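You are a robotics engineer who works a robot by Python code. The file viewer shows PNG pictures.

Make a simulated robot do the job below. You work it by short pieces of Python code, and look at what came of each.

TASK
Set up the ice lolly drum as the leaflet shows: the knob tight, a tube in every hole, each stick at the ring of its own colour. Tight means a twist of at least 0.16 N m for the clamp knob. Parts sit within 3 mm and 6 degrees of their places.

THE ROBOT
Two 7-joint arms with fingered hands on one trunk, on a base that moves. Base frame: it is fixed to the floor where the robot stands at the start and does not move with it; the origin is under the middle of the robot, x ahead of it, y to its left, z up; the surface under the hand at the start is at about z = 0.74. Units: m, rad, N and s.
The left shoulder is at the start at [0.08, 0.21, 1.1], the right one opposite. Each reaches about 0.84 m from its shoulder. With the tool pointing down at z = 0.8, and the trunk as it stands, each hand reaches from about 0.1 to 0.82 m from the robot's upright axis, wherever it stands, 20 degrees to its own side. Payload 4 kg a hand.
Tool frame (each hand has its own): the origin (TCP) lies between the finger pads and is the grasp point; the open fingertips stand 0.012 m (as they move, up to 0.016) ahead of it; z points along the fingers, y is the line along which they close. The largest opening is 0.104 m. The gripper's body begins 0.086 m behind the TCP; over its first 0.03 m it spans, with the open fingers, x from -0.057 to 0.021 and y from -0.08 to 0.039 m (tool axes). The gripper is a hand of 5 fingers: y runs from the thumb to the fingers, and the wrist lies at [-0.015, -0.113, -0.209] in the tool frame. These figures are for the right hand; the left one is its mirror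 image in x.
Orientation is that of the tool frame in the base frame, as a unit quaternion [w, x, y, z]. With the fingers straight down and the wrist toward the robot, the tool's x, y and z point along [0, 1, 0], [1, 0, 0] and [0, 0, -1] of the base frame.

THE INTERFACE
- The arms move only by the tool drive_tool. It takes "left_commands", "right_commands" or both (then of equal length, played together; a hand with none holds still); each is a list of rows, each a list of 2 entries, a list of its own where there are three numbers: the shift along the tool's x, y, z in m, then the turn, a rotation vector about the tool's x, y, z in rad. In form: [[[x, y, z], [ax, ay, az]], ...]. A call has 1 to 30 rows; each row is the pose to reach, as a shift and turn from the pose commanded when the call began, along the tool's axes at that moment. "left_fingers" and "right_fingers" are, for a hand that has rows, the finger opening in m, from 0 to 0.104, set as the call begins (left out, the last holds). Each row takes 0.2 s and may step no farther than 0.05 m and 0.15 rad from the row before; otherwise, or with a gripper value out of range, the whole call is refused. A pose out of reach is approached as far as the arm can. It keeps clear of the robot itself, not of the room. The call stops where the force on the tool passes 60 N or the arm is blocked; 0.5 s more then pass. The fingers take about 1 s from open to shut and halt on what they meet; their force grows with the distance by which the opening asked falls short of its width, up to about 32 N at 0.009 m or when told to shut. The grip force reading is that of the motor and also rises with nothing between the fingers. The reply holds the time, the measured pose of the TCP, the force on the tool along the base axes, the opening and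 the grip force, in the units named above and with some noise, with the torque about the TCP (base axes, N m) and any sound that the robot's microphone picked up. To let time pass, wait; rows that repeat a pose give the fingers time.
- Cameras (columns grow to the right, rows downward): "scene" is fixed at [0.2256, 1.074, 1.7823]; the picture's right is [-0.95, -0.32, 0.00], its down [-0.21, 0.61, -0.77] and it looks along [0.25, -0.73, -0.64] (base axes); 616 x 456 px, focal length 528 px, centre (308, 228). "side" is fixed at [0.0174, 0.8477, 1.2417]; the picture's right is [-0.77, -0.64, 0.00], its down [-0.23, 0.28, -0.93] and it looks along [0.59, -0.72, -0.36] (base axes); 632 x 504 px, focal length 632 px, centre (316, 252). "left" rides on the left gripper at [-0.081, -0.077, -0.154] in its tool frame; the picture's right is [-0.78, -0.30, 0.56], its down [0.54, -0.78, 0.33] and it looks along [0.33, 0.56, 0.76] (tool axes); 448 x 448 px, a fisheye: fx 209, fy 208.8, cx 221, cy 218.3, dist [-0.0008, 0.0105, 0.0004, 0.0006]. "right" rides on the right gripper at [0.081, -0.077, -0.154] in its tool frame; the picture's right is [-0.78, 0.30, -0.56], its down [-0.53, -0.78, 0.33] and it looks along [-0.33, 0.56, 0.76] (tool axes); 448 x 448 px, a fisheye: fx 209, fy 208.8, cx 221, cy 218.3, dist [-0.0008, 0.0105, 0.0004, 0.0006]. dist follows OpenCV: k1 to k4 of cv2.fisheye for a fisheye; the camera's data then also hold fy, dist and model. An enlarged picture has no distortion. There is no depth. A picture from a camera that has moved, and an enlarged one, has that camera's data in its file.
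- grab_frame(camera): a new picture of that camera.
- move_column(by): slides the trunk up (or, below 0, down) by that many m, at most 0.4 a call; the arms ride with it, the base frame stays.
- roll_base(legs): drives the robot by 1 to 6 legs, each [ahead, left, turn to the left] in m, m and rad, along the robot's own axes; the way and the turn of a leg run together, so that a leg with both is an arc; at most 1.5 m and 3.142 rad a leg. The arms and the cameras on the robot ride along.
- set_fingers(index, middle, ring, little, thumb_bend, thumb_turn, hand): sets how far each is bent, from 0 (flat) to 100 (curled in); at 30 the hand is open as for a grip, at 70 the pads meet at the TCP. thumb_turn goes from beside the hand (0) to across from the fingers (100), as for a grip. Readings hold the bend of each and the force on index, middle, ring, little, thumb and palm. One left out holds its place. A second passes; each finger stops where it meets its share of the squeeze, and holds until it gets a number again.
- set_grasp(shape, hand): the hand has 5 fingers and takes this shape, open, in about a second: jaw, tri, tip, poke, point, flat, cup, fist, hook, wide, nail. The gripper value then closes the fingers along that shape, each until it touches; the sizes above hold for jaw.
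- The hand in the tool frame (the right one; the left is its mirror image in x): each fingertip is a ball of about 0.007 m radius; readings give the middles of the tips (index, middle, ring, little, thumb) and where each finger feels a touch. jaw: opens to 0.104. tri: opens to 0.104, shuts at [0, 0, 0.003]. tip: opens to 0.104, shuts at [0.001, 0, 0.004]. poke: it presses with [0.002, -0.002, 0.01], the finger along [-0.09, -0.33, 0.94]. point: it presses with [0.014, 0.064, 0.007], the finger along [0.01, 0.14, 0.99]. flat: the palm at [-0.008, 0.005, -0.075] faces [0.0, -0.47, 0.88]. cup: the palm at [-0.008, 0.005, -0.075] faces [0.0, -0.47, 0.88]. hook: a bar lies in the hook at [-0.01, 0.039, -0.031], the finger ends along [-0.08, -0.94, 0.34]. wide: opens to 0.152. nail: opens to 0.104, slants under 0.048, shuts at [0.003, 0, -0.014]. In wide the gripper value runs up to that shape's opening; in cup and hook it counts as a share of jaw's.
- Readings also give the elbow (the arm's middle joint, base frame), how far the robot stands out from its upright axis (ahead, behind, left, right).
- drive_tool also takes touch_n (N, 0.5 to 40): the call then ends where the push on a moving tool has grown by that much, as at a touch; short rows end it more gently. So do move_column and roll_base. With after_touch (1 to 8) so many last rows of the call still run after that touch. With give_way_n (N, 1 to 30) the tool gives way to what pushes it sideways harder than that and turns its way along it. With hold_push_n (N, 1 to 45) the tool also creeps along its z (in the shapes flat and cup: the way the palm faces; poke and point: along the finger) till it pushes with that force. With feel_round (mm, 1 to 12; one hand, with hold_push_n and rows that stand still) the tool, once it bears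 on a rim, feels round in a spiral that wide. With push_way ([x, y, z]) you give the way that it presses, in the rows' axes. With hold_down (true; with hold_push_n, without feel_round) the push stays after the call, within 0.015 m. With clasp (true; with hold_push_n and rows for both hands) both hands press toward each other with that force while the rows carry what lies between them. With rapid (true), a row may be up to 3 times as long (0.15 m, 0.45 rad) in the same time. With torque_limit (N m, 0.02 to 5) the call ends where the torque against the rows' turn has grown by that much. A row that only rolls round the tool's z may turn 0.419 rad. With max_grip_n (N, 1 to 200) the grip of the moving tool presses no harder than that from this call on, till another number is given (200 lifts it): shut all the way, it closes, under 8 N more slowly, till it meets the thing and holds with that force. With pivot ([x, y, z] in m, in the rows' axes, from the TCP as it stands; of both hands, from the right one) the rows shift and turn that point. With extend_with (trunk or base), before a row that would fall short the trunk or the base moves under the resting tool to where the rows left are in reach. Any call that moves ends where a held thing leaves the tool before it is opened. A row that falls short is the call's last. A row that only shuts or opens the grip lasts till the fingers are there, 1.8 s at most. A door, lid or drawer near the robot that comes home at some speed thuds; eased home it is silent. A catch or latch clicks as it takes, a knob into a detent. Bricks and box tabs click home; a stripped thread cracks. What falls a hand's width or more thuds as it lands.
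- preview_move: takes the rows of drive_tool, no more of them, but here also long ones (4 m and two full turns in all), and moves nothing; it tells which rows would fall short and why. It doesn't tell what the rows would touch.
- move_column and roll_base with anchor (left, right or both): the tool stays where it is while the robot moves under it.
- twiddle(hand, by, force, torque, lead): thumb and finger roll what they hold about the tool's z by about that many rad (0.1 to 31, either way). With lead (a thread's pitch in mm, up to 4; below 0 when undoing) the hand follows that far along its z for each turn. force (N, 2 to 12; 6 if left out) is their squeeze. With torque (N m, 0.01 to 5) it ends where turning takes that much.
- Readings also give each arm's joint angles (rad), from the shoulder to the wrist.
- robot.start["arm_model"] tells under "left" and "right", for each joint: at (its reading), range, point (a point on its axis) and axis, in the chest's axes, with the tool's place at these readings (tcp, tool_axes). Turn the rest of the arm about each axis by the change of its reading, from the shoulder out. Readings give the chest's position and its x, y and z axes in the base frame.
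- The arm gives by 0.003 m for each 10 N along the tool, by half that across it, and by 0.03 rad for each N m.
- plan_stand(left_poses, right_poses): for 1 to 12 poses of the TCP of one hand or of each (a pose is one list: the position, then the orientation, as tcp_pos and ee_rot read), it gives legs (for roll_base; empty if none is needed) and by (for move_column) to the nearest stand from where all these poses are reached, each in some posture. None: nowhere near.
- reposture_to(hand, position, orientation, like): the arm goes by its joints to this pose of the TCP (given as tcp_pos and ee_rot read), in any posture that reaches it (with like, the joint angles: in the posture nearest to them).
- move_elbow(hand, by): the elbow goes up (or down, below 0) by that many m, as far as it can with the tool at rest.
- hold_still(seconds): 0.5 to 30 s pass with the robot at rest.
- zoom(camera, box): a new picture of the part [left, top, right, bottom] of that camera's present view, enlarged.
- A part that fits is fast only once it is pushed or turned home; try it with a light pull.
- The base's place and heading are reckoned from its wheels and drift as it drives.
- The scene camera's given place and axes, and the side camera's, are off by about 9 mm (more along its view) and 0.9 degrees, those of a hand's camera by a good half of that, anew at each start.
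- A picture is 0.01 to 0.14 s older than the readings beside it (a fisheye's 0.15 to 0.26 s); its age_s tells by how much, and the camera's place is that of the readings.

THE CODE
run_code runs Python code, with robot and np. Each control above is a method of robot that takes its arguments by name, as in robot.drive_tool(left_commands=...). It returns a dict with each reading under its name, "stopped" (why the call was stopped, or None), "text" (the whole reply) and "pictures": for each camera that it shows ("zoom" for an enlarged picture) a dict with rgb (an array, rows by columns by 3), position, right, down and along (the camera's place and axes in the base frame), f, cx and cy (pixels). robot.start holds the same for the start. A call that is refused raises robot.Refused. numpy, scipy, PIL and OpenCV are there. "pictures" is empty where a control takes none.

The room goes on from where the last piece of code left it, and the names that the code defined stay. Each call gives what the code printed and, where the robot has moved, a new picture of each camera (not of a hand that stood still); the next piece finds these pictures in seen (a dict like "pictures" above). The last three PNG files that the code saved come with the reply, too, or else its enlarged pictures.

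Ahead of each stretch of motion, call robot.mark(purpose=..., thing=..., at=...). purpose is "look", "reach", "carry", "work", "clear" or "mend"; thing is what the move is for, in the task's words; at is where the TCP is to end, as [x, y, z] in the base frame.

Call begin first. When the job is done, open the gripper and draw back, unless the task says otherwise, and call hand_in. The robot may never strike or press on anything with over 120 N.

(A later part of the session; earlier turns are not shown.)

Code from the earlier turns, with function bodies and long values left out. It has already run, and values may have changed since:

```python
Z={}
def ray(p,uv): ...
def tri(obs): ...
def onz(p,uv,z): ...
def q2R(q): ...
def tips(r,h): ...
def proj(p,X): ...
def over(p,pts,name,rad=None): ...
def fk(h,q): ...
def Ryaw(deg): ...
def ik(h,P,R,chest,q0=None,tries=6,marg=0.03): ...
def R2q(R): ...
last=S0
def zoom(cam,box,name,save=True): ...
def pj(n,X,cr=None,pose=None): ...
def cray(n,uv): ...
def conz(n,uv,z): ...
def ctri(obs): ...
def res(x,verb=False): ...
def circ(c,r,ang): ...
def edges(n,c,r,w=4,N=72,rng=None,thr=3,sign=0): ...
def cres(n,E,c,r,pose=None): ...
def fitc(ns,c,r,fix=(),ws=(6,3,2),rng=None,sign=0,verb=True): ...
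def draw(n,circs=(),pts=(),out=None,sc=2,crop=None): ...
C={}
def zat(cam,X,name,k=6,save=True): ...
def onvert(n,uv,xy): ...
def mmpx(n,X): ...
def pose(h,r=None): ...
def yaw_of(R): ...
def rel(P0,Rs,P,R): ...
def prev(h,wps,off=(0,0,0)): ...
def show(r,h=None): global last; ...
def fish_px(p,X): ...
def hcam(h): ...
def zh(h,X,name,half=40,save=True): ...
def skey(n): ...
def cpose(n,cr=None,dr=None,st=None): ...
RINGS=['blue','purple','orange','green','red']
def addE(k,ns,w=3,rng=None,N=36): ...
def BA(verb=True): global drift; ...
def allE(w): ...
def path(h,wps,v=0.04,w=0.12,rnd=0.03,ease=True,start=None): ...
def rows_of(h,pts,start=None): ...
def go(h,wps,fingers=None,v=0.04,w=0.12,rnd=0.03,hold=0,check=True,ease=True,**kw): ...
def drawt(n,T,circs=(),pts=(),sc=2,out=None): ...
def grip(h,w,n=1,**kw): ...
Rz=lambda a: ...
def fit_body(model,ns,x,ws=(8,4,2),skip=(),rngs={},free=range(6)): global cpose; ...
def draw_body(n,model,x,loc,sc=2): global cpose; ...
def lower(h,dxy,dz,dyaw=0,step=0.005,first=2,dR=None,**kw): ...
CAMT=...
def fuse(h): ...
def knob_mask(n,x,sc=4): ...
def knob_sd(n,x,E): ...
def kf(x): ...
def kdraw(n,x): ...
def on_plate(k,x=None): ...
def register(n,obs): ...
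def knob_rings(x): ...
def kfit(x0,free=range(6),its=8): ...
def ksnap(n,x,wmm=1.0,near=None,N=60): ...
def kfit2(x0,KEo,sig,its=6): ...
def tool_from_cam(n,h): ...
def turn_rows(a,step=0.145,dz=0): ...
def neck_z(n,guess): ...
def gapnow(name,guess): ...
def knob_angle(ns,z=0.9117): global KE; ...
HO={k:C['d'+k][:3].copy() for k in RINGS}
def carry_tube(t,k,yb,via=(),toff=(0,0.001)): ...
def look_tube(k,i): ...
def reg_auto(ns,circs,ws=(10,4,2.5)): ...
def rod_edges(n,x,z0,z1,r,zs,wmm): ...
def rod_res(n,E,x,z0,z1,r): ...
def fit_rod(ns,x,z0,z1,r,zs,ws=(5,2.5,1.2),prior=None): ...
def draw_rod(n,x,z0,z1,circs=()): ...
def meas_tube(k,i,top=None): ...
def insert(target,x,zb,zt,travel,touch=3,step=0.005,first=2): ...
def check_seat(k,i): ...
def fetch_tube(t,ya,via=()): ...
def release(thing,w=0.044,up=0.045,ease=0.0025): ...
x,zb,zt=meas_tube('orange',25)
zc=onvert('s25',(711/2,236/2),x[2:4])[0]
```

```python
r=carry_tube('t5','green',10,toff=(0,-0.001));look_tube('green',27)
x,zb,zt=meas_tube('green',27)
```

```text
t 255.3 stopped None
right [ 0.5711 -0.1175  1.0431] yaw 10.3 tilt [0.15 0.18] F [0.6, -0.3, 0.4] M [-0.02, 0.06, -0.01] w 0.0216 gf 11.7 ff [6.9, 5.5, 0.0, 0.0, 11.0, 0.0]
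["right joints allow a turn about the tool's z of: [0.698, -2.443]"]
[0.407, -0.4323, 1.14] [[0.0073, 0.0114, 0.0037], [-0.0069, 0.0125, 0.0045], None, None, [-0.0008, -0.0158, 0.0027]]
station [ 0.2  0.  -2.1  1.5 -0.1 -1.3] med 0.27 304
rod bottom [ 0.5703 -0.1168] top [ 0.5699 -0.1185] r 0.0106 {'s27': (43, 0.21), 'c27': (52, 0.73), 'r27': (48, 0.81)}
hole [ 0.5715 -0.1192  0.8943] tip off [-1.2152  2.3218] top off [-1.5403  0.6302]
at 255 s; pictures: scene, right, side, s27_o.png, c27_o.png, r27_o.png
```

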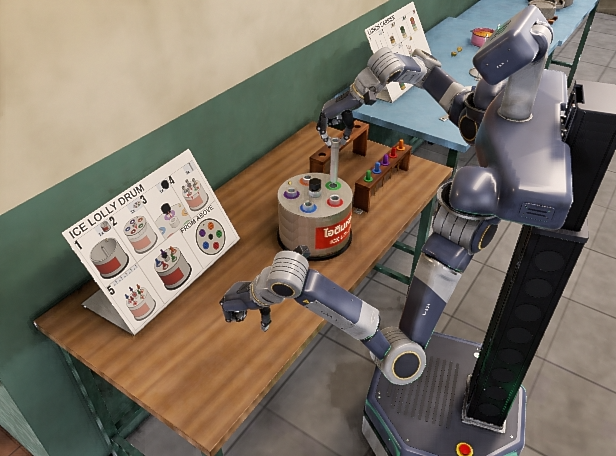

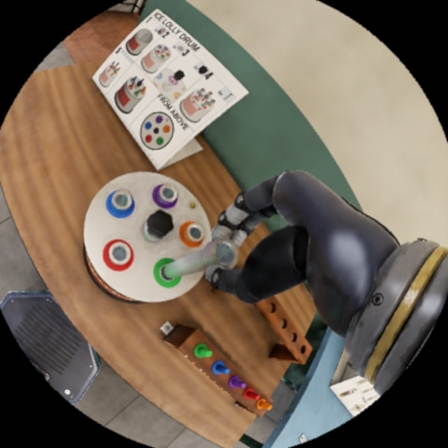

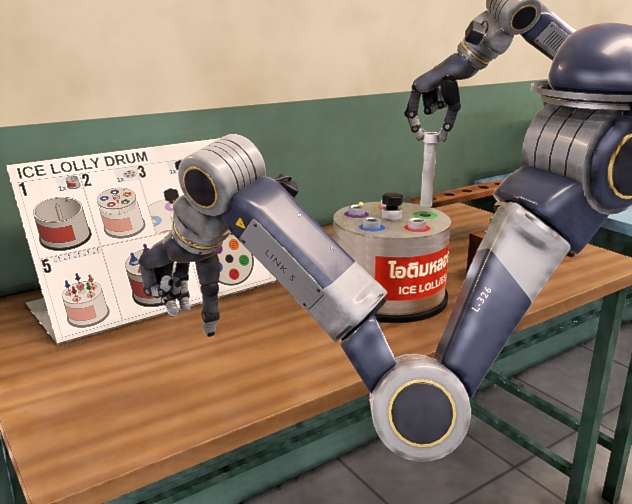

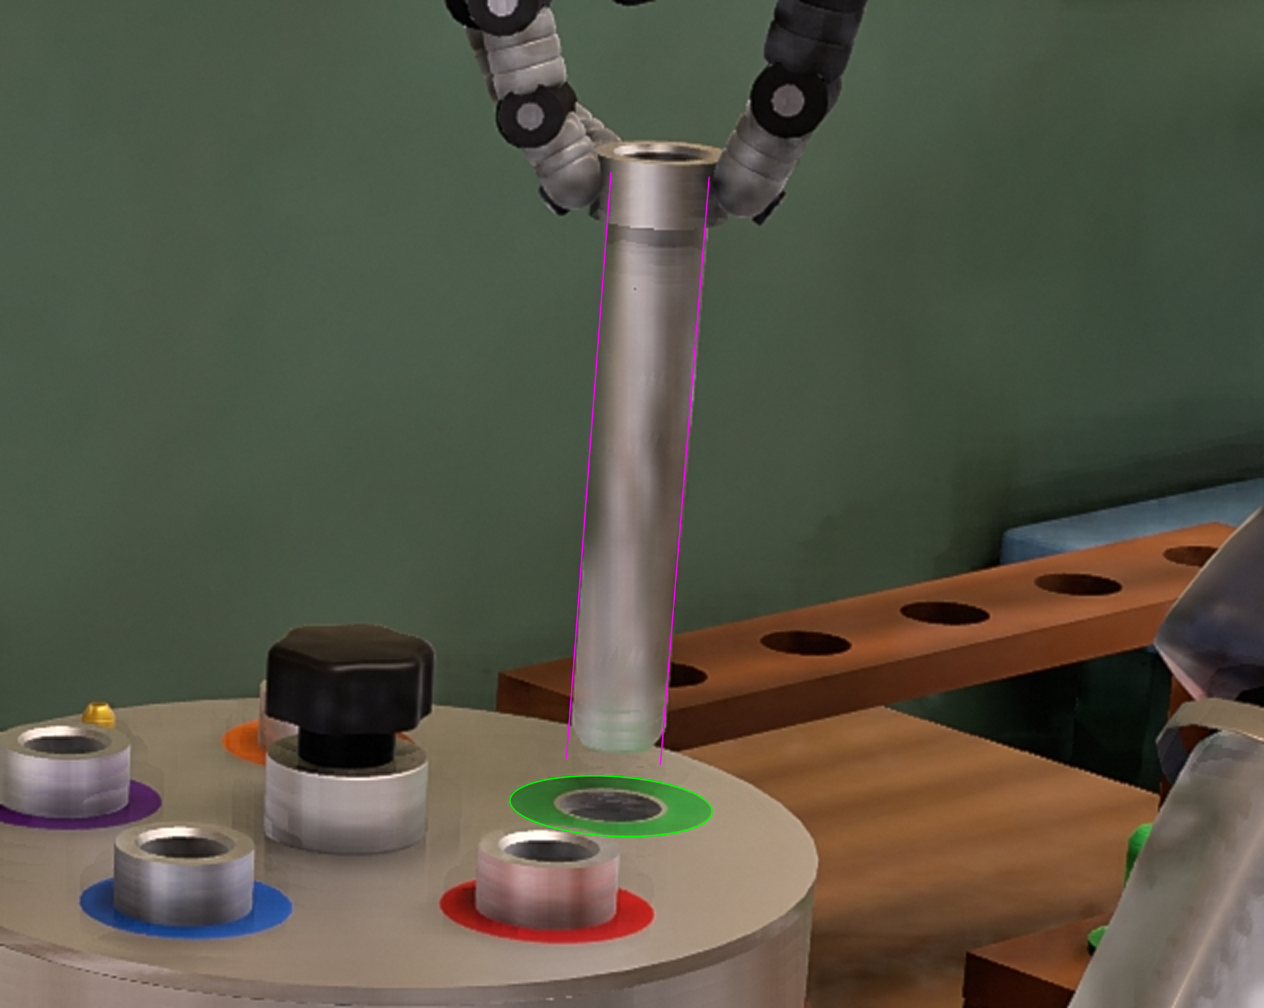

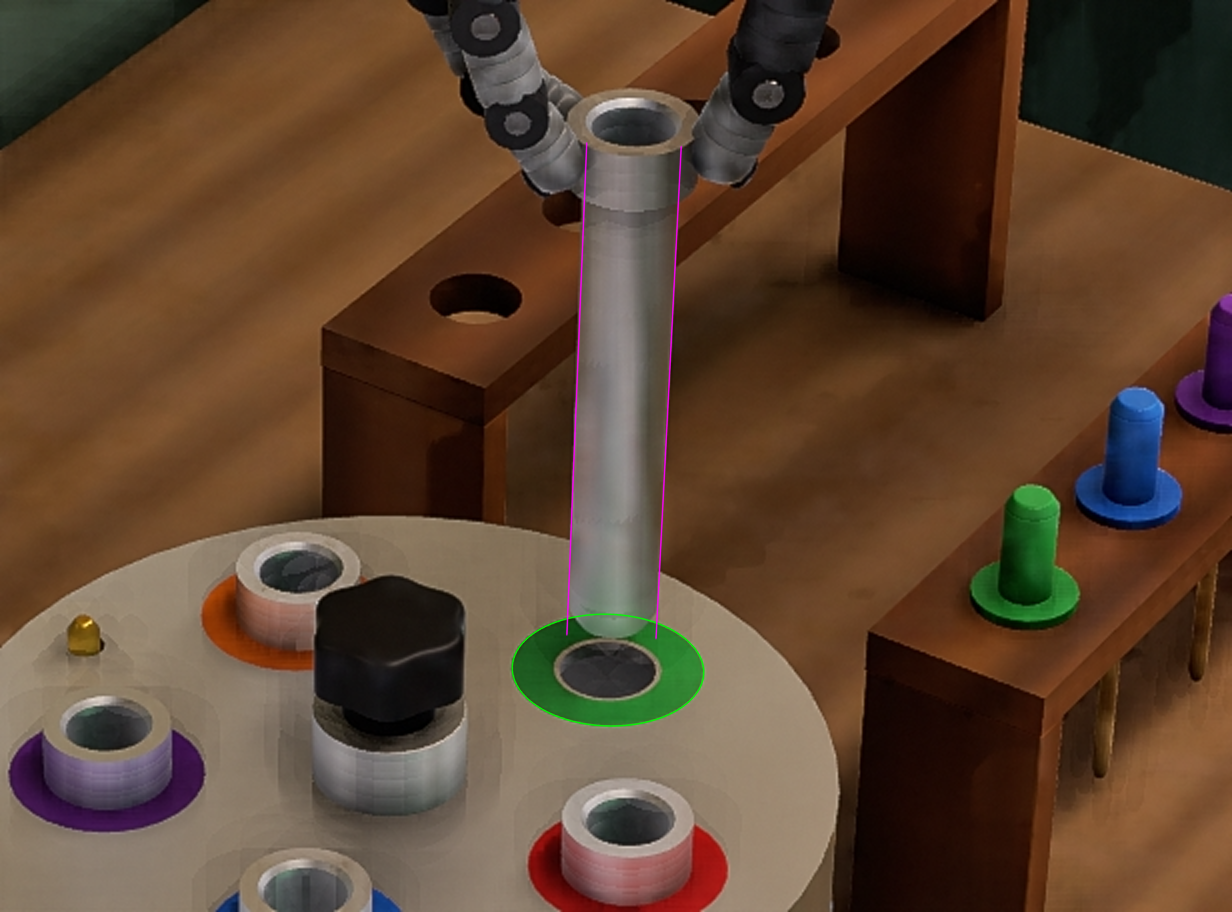

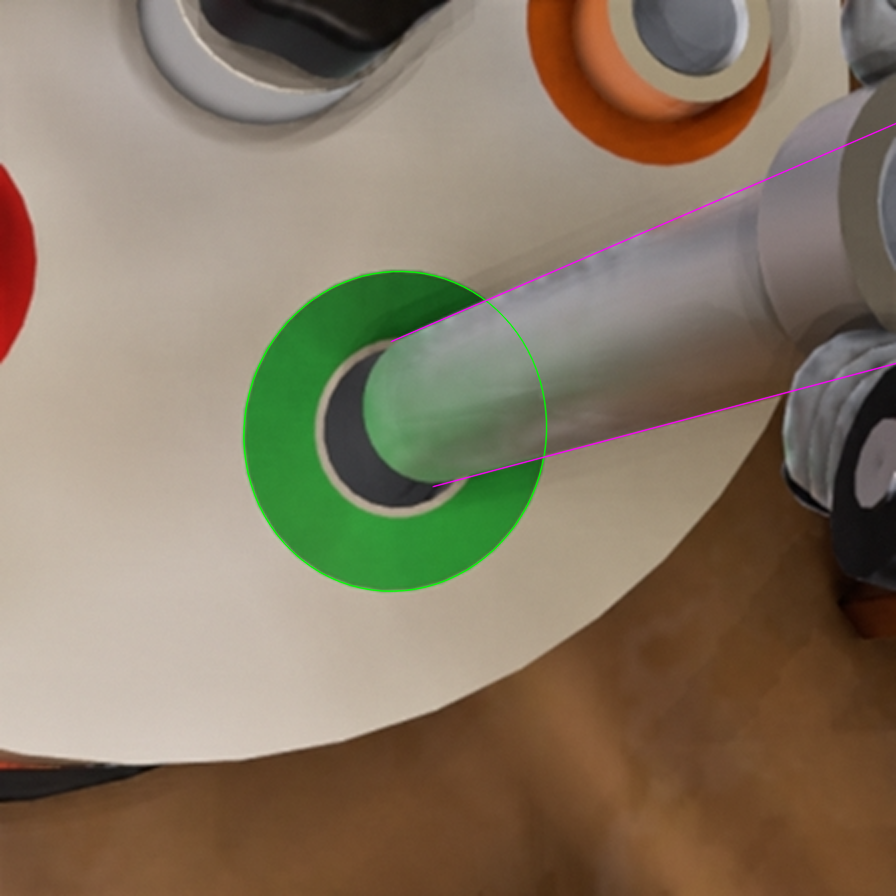

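```python
zc=onvert('s27',(722/2,222/2),x[2:4])[0];print('collar underside',zc)
tp,e=ctri([('s27',(618/2,742/2)),('c27',(614/2,621/2))]);print('tip',tp,e,(tp[:2]-HO['green'][:2])*1000)
x2=x.copy();x2[:2]=0.65*x[:2]+0.35*np.clip(tp[:2],x[:2]-0.003,x[:2]+0.003)
r=insert(HO['green'],x2,zb,zt,float(np.clip(zc-1.0270+0.1332,0.131,0.139)));check_seat('green',28)
```

```text
collar underside 1.0293143259438229
tip [ 0.5698 -0.1172  0.9102] [0.1, 0.1] [-1.712   1.9646]
dR [-0.67  0.06  0.  ] dxy [ 1.5448 -0.5833]
t 261.7 stopped stopped in row 28 (right hand): the force on the tool changed by as much as was asked; the commanded pose now lies on the row's line, as far along as the tool got
right [ 0.5733 -0.1198  0.9089] yaw 10.4 tilt [ 0.12 -0.4 ] F [-0.8, 1.4, -2.1] M [0.03, 0.02, -0.04] w 0.0216 gf 11.9 ff [7.6, 5.3, 0.1, 0.1, 11.4, 0.1]
["right joints allow a turn about the tool's z of: [2.094, -3.84]", "stopped in row 28 (right hand): the force on the tool changed by as much as was asked; the commanded pose now lies on the row's line, as far along as the tool got"]
at 262 s; pictures: scene, right, side, s28_o.png, c28_o.png
```

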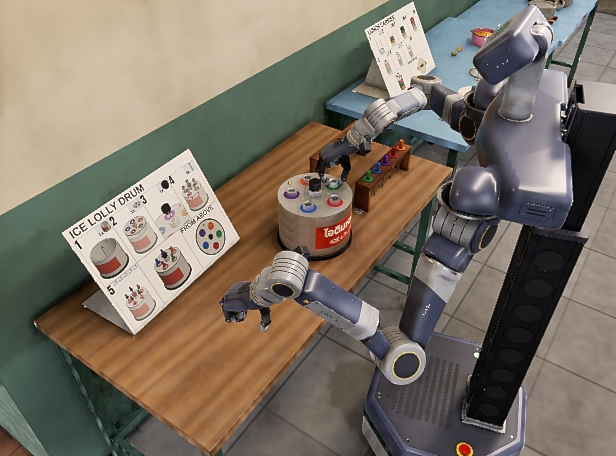

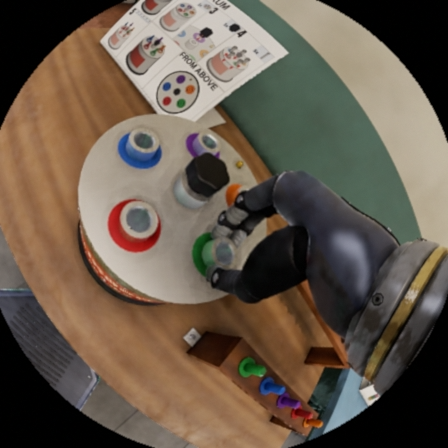

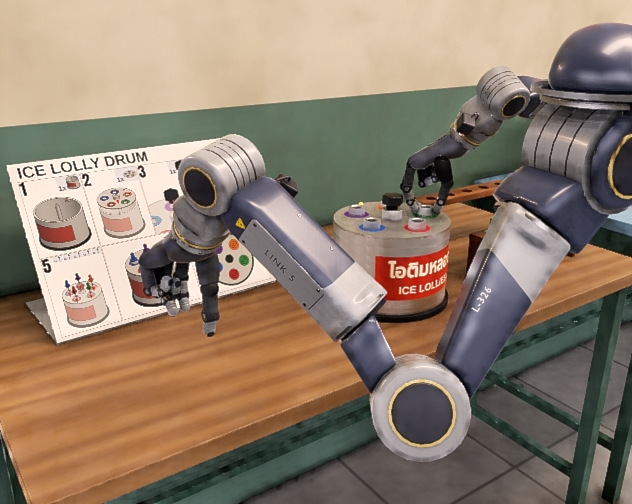

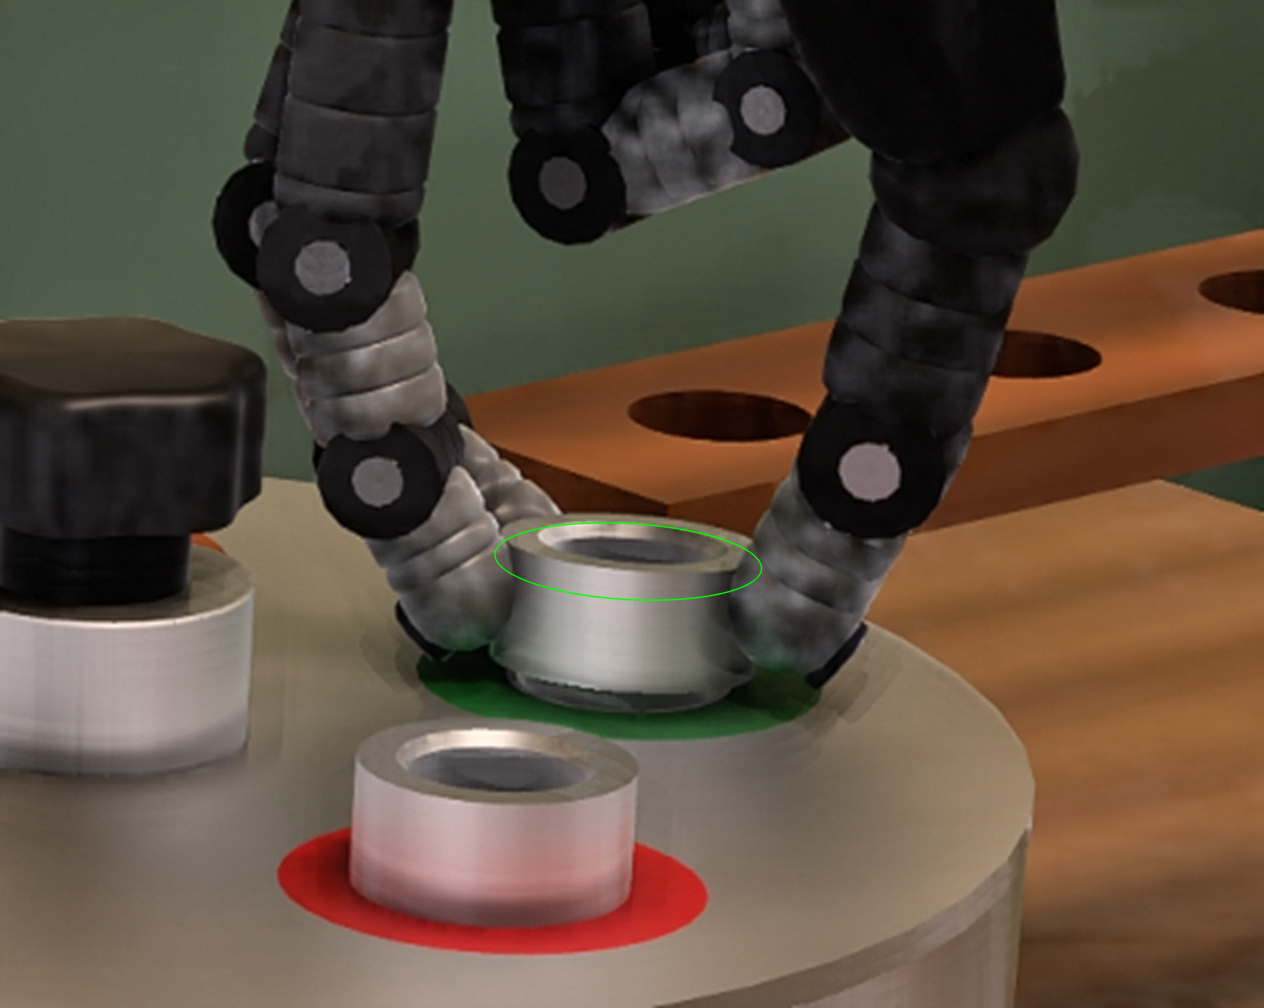

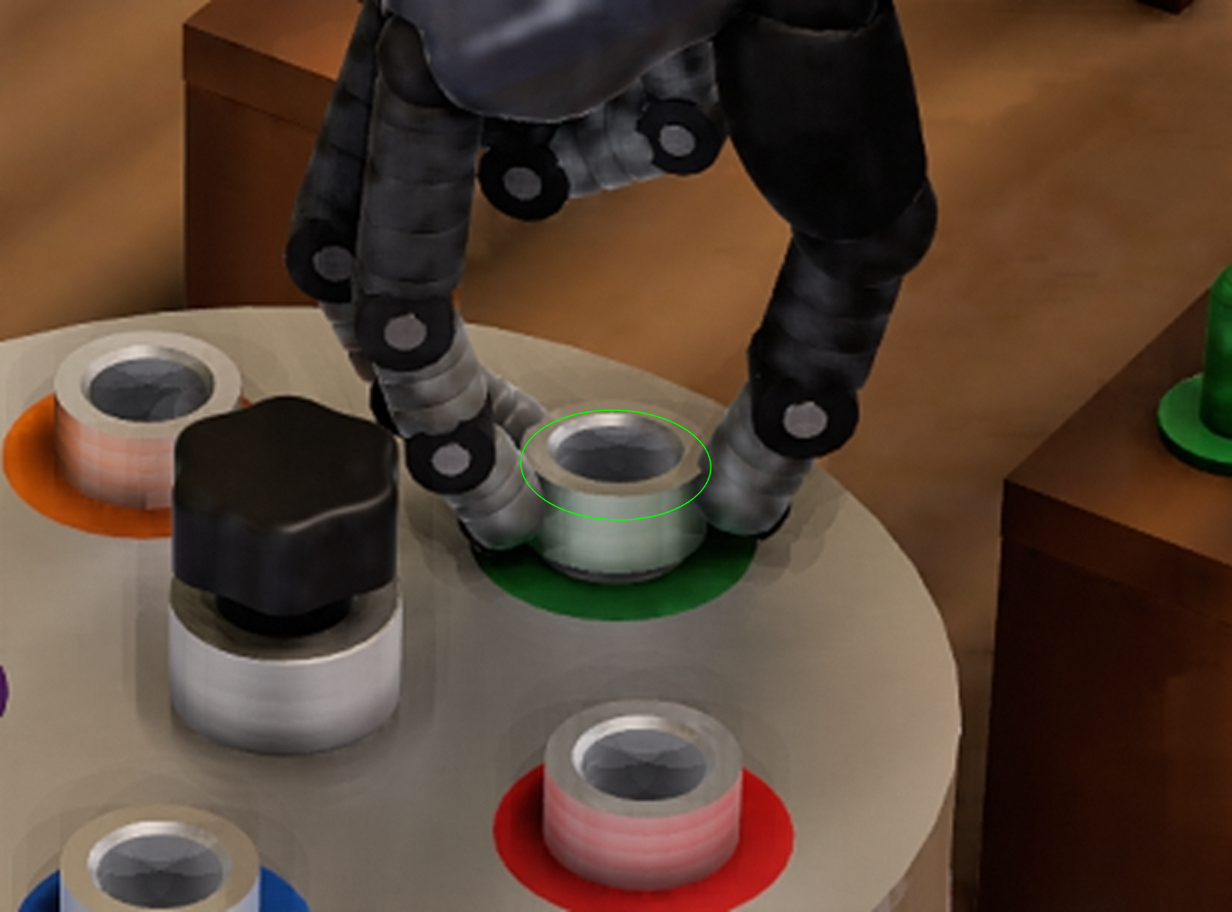

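```python
release('tube in the green hole',ease=0.002);check_seat('green',29)
SK={'purple':'sp','blue':'sb','orange':'so','red':'sr','green':'sg'}
for k,s in SK.items():
    a=C[s][:2];b=HO[k][:2]
    w=[([*pose('right')[0][:2],0.968],10),([*a,0.95],35),([*a,0.86],35),([*a,0.99],35),([*(a+(b-a)*.5),1.068],40),([*b,1.068],45),([*b,0.93],45)]
    print(k,prev('right',w).split('right fingertips')[0])
```

```text
t 263.8 stopped None
right [ 0.5721 -0.1202  0.9105] yaw 10.1 tilt [ 0.26 -0.22] F [-0.4, 0.8, 0.4] M [-0.02, -0.01, 0.01] w 0.0436 gf 0.1 ff [0.0, 0.0, 0.0, 0.0, 0.0, 0.0]
["right joints allow a turn about the tool's z of: [2.094, -3.665]"]
purple every row is in reach

blue every row is in reach

orange every row is in reach

red every row is in reach

green every row is in reach
at 264 s; pictures: scene, right, side, s29_o.png, c29_o.png
```

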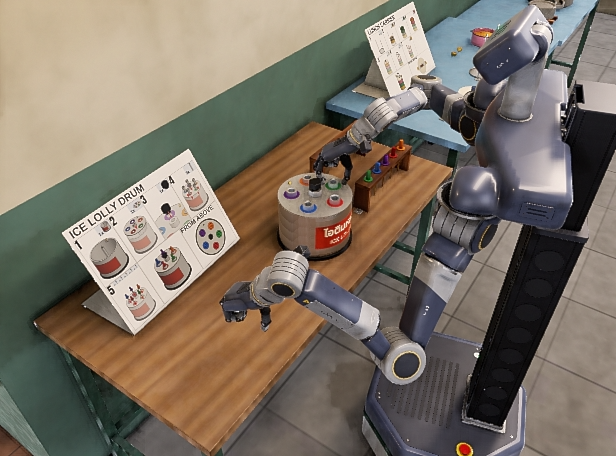

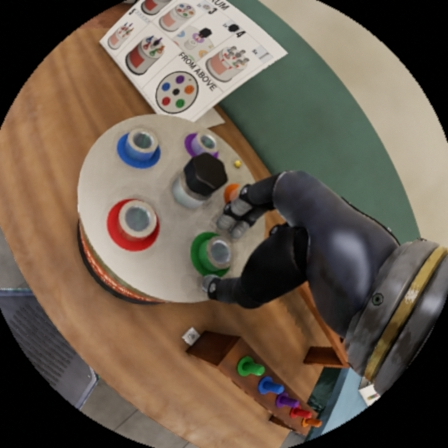

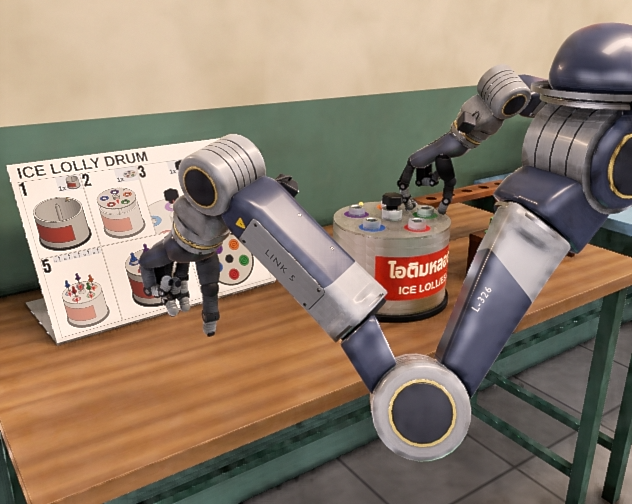

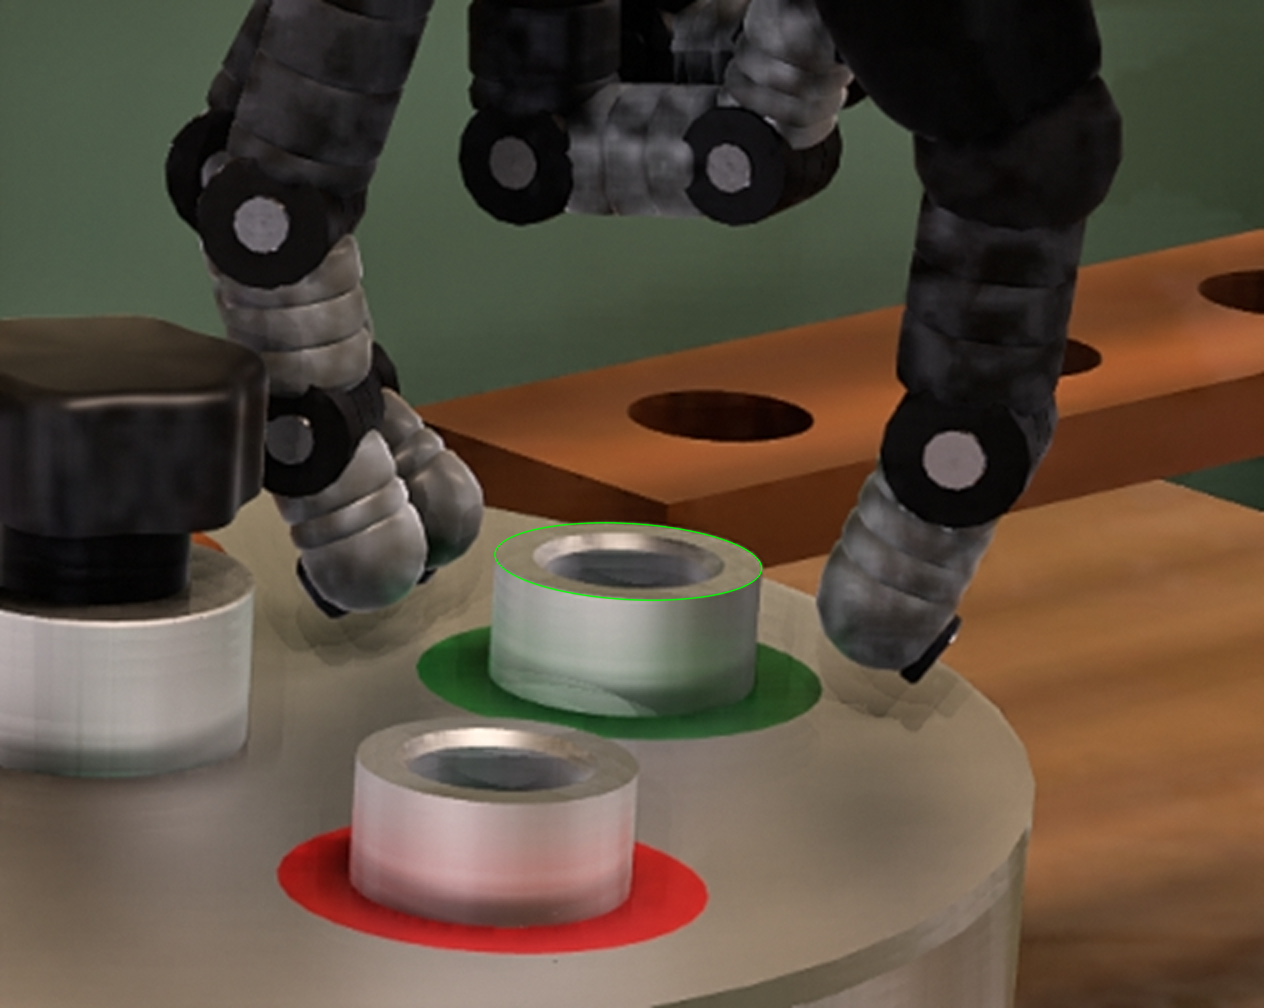

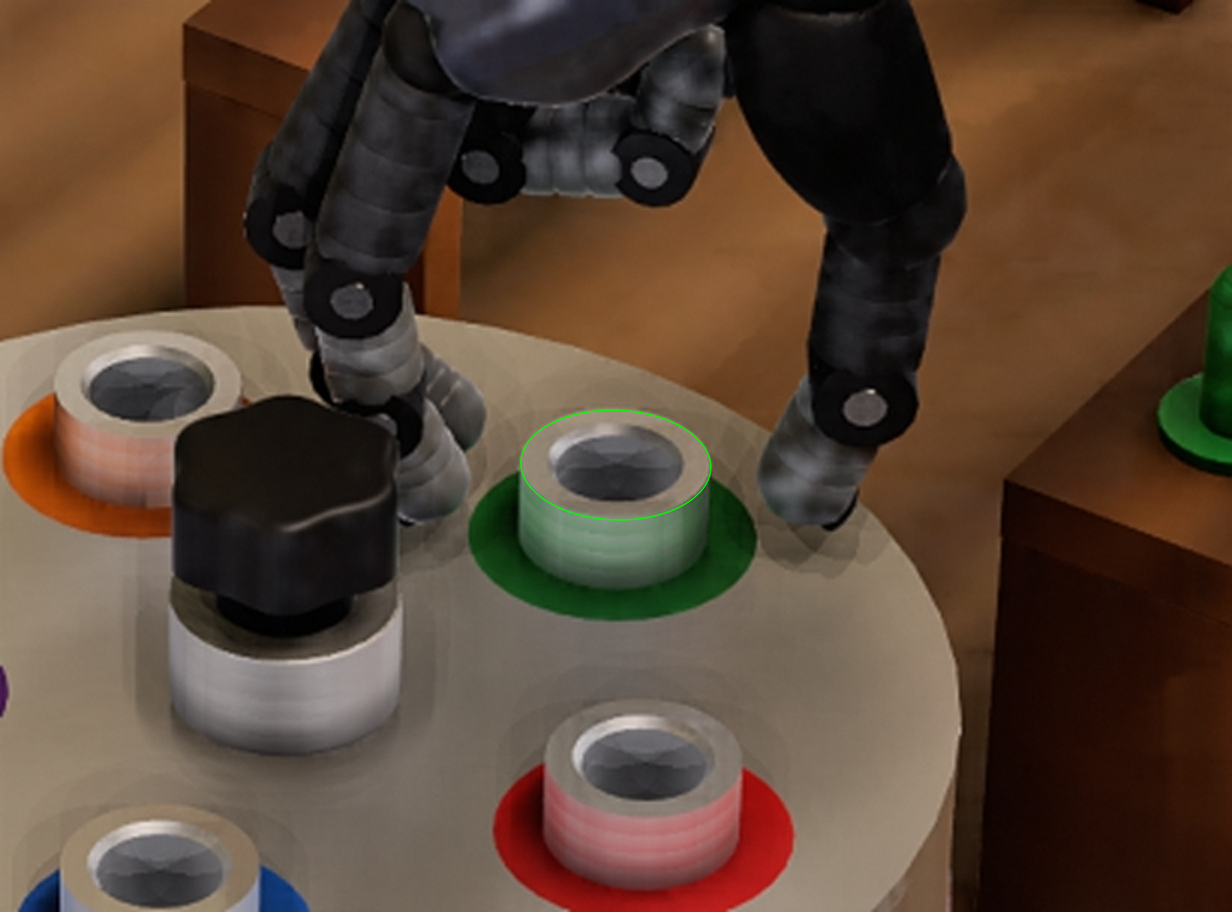

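```python
YS=35
def to_stick(k,i,zup=0.968):
    s=SK[k];P,R=pose('right');yb=yaw_of(R);a=C[s][:2]
    robot.mark(purpose='reach',thing='%s stick in the rack'%k,at=[float(a[0]),float(a[1]),0.861])
    r=go('right',[([P[0],P[1],zup],yb),([*(a+(P[:2]-a)*0.35),zup],YS),([*a,0.935],YS),([*a,0.890],YS)],v=0.04,w=0.125,rnd=0.018,fingers=0.036);print(r['right_elbow'],r['right_joint angles'])
    fuse('right');n='r%d'%i;zh('right',[a[0],a[1],0.85],n,45,False)
    c,_=fitc([n],C[s][:3],C[s][3],fix=(2,3),ws=(14,6,3),rng=(-100,100))
    P,R=pose('right');Pc=np.array(Z[n]['position'])-R@CAMT['right']
    d_cam=c[:2]-Pc[:2];d_map=a-P[:2];print('by camera',d_cam*1000,'by map',d_map*1000)
    drawt(n,tips(last,'right')[[0,1,4]],[c]);return 0.5*(d_cam+d_map)
d=to_stick('purple',30)
```

```text
t 267.1 stopped None
right [ 0.4759 -0.3684  0.8925] yaw 35.0 tilt [ 0.04 -0.41] F [-0.1, 0.2, -1.0] M [0.0, 0.04, 0.0] w 0.0359 gf 0.0 ff [0.0, 0.1, 0.1, 0.0, 0.0, 0.0]
["right joints allow a turn about the tool's z of: [1.571, -2.967]"]
[0.1342, -0.4495, 0.944] [1.777, 0.993, -1.182, 1.967, 1.485, -1.566, -0.562]
tcp [ 0.4759 -0.3684  0.8925] by camera [ 0.4745 -0.3671  0.8943]
[ 0.4756 -0.3665  0.8393] D 27.8 {'r30': (72, 0.15)}
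by camera [1.1576 0.5541] by map [-1.4425 -0.7798]
at 267 s; pictures: scene, right, side, r30_o.png
```

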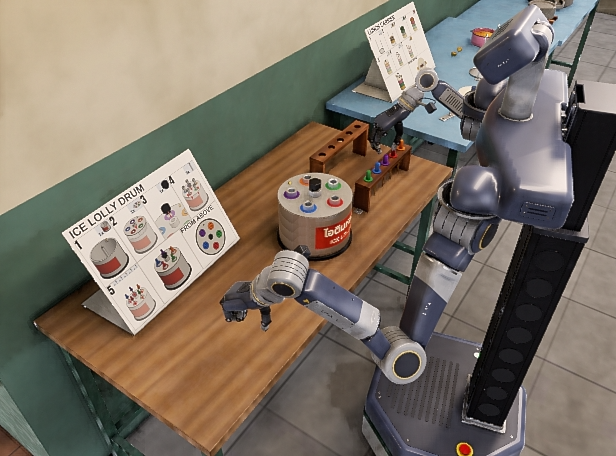

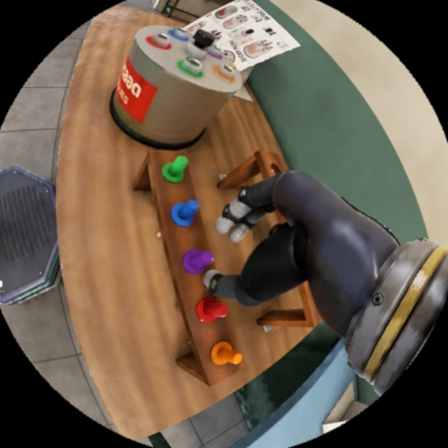

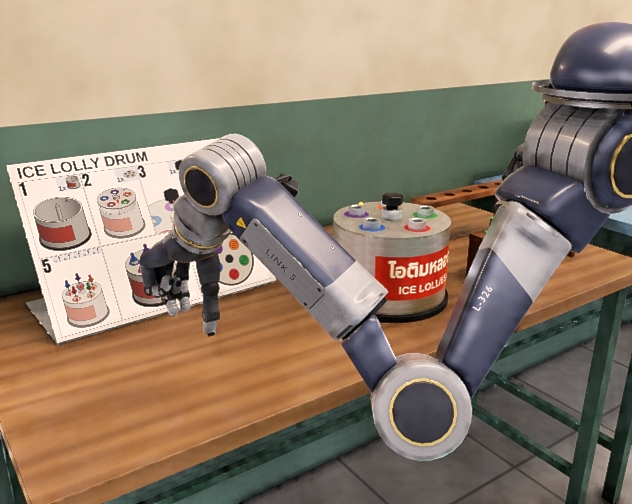

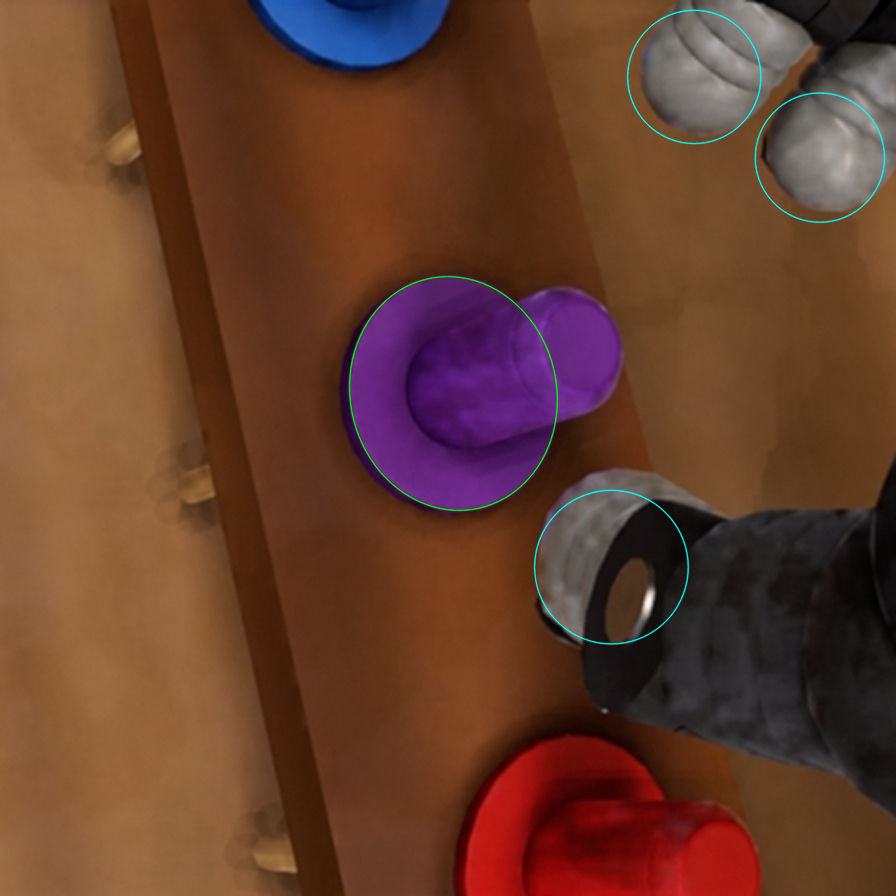

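```python
def take_stick(k,d,i):
    P,R=pose('right')
    r=go('right',[([P[0]+d[0],P[1]+d[1],0.860],YS)],v=0.014)
    assert r['stopped'] is None and abs(r['right_contact_force'][2])<4
    r=grip('right',0.0,n=2,max_grip_n=10);print(r['right_touch'])
    a=C[SK[k]];zat('scene',[a[0],a[1],0.86],'cg%d'%i,9,False);zh('right',[a[0],a[1],0.85],'rg%d'%i,40,False);draw('cg%d'%i,[a]);draw('rg%d'%i,[a])
    return r
r=take_stick('purple',d,30)
```

```text
t 268.2 stopped None
right [ 0.4741 -0.3688  0.8591] yaw 34.8 tilt [-0.36  0.06] F [0.5, 0.1, -0.1] M [-0.01, -0.01, -0.02] w 0.0359 gf 0.2 ff [0.1, 0.0, 0.1, 0.1, 0.0, 0.0]
["right joints allow a turn about the tool's z of: [1.571, -2.967]"]
t 270.1 stopped None
right [ 0.474  -0.3688  0.8595] yaw 35.0 tilt [-0.36  0.06] F [-0.1, 0.6, 1.2] M [0.0, 0.02, -0.01] w 0.0045 gf 6.9 ff [3.5, 2.5, 0.1, 0.1, 6.4, 0.1]
["right joints allow a turn about the tool's z of: [1.571, -2.967]"]
[[0.0096, 0.006, 0.0051], [-0.0087, 0.0072, 0.0033]] [0.0003, -0.0126, 0.0032]
[[0.0059, 0.0025, 0.0039], [-0.0057, 0.0037, 0.0054], None, None, [0.0002, -0.008, 0.0025]]
at 270 s; pictures: scene, right, side, cg30_o.png, rg30_o.png
```

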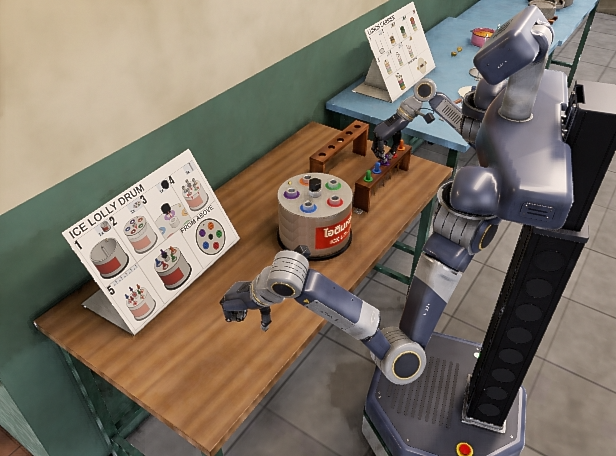

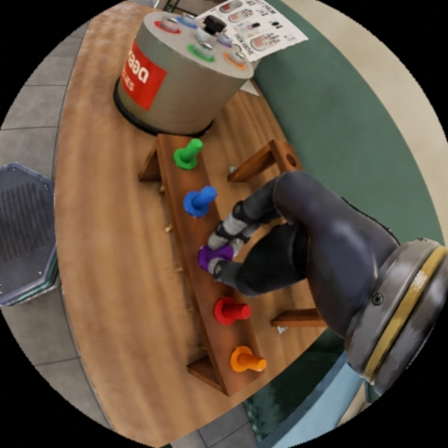

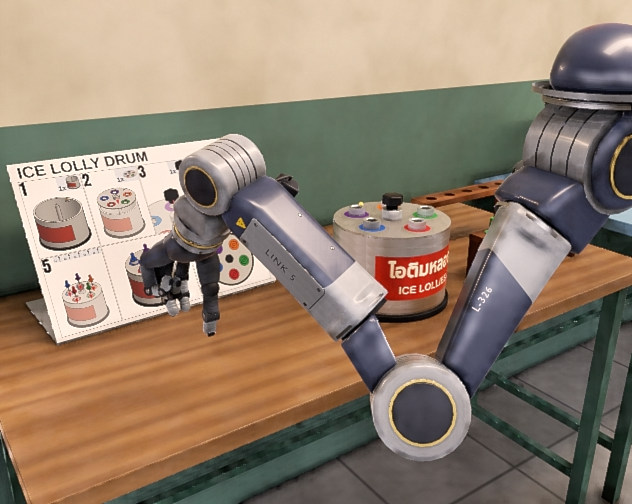

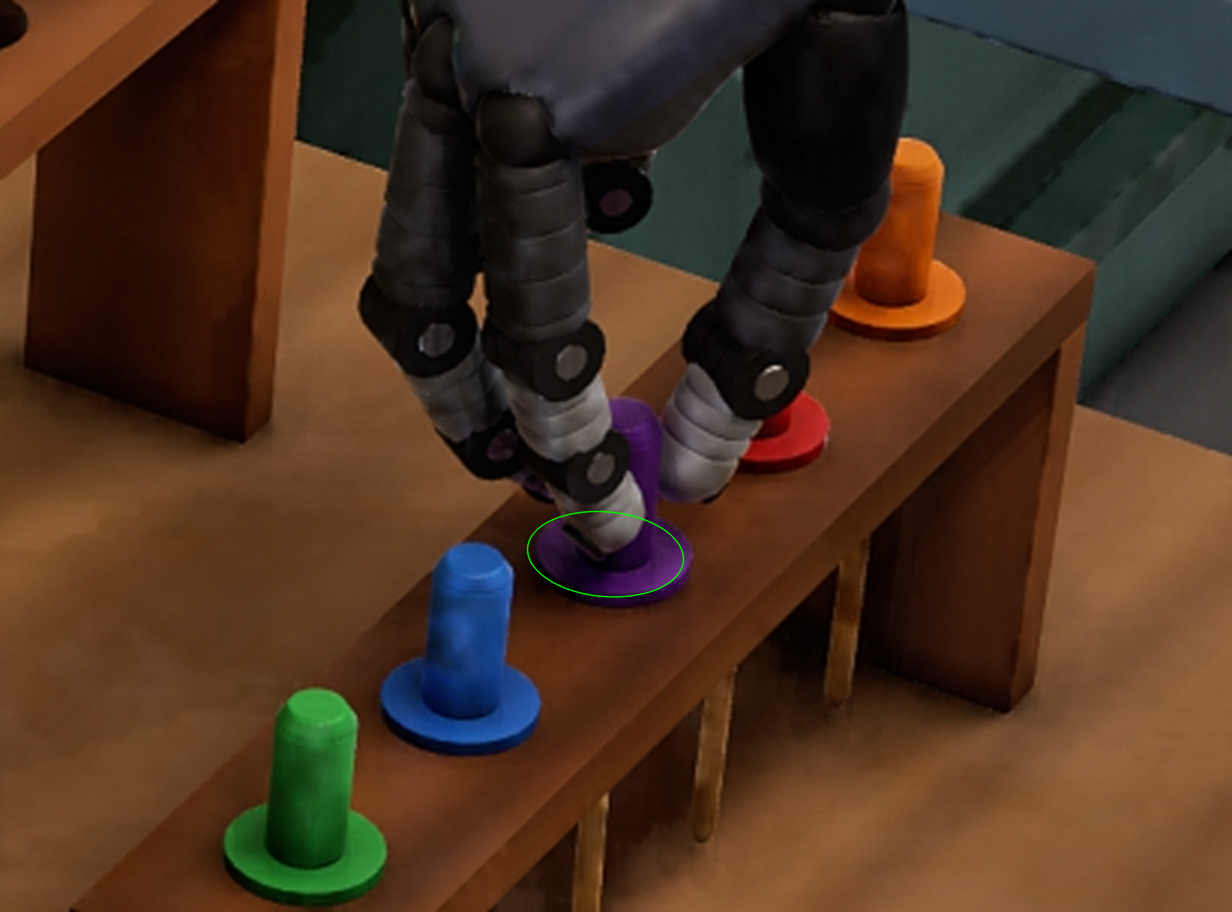

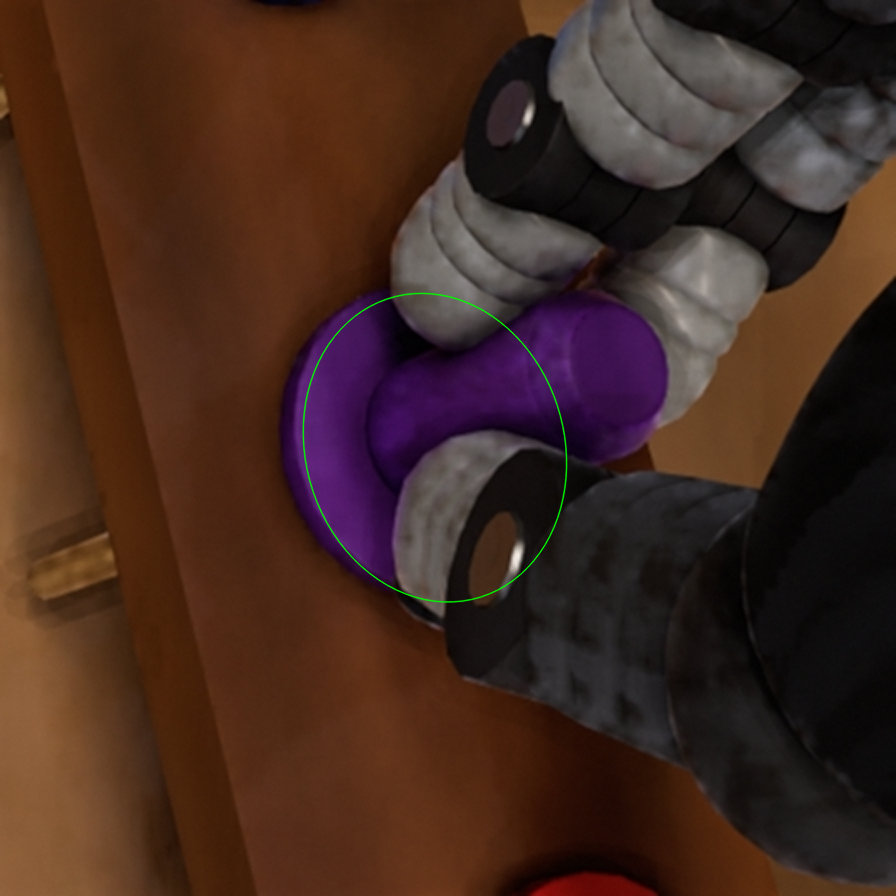

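```python
def carry_stick(k,i,yb=45,toff=(0,-0.002)):
    P,R=pose('right');b=HO[k][:2]-(Ryaw(yb)@np.r_[toff,0])[:2];ya=yaw_of(R);dz=P[2]-0.860
    robot.mark(purpose='carry',thing='%s stick into the tube at the %s ring'%(k,k),at=[float(b[0]),float(b[1]),0.932])
    u=(b-P[:2])/np.linalg.norm(b-P[:2]);mid=P[:2]+u*min(0.11,0.5*np.linalg.norm(b-P[:2]))
    r=go('right',[([P[0],P[1],0.995+dz],ya),([*mid,1.068+dz],(ya+yb)/2),([*b,1.068+dz],yb),([*b,1.036+dz],yb)],v=0.034,w=0.11,rnd=0.018);print(r['right_elbow'],r['right_touch'])
    h=HO[k];zat('side',[h[0],h[1],0.965],'s%d'%i,4.2,False);zat('scene',[h[0],h[1],0.965],'c%d'%i,6.5,False);zh('right',[h[0],h[1],0.95],'r%d'%i,36,False)
    zh('right',[0.608,-0.064,0.894],'rr%d'%i,68,False);reg_auto(['r%d'%i,'rr%d'%i],[C['d'+q] for q in RINGS])
    return r
r=carry_stick('purple',31)
for n in('s31','c31','r31'): draw(n,[np.r_[HO['purple'][:2],0.9083,0.015]])
```

```text
t 274.2 stopped None
right [ 0.6711 -0.038   1.0366] yaw 44.9 tilt [ 0.11 -0.04] F [-0.7, -0.5, -0.3] M [0.02, -0.01, 0.02] w 0.0036 gf 6.9 ff [4.4, 4.3, 0.0, 0.0, 7.2, 0.0]
["right joints allow a turn about the tool's z of: [1.92, -1.571]"]
[0.459, -0.3631, 1.1204] [[0.0049, 0.0026, 0.005], [-0.0052, 0.0039, 0.0043], None, None, [0.0004, -0.0073, 0.0024]]
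station [ 0.   0.1 -4.4 -2.1 -0.1  1. ] med 0.32 287
at 274 s; pictures: scene, right, side, s31_o.png, c31_o.png, r31_o.png
```

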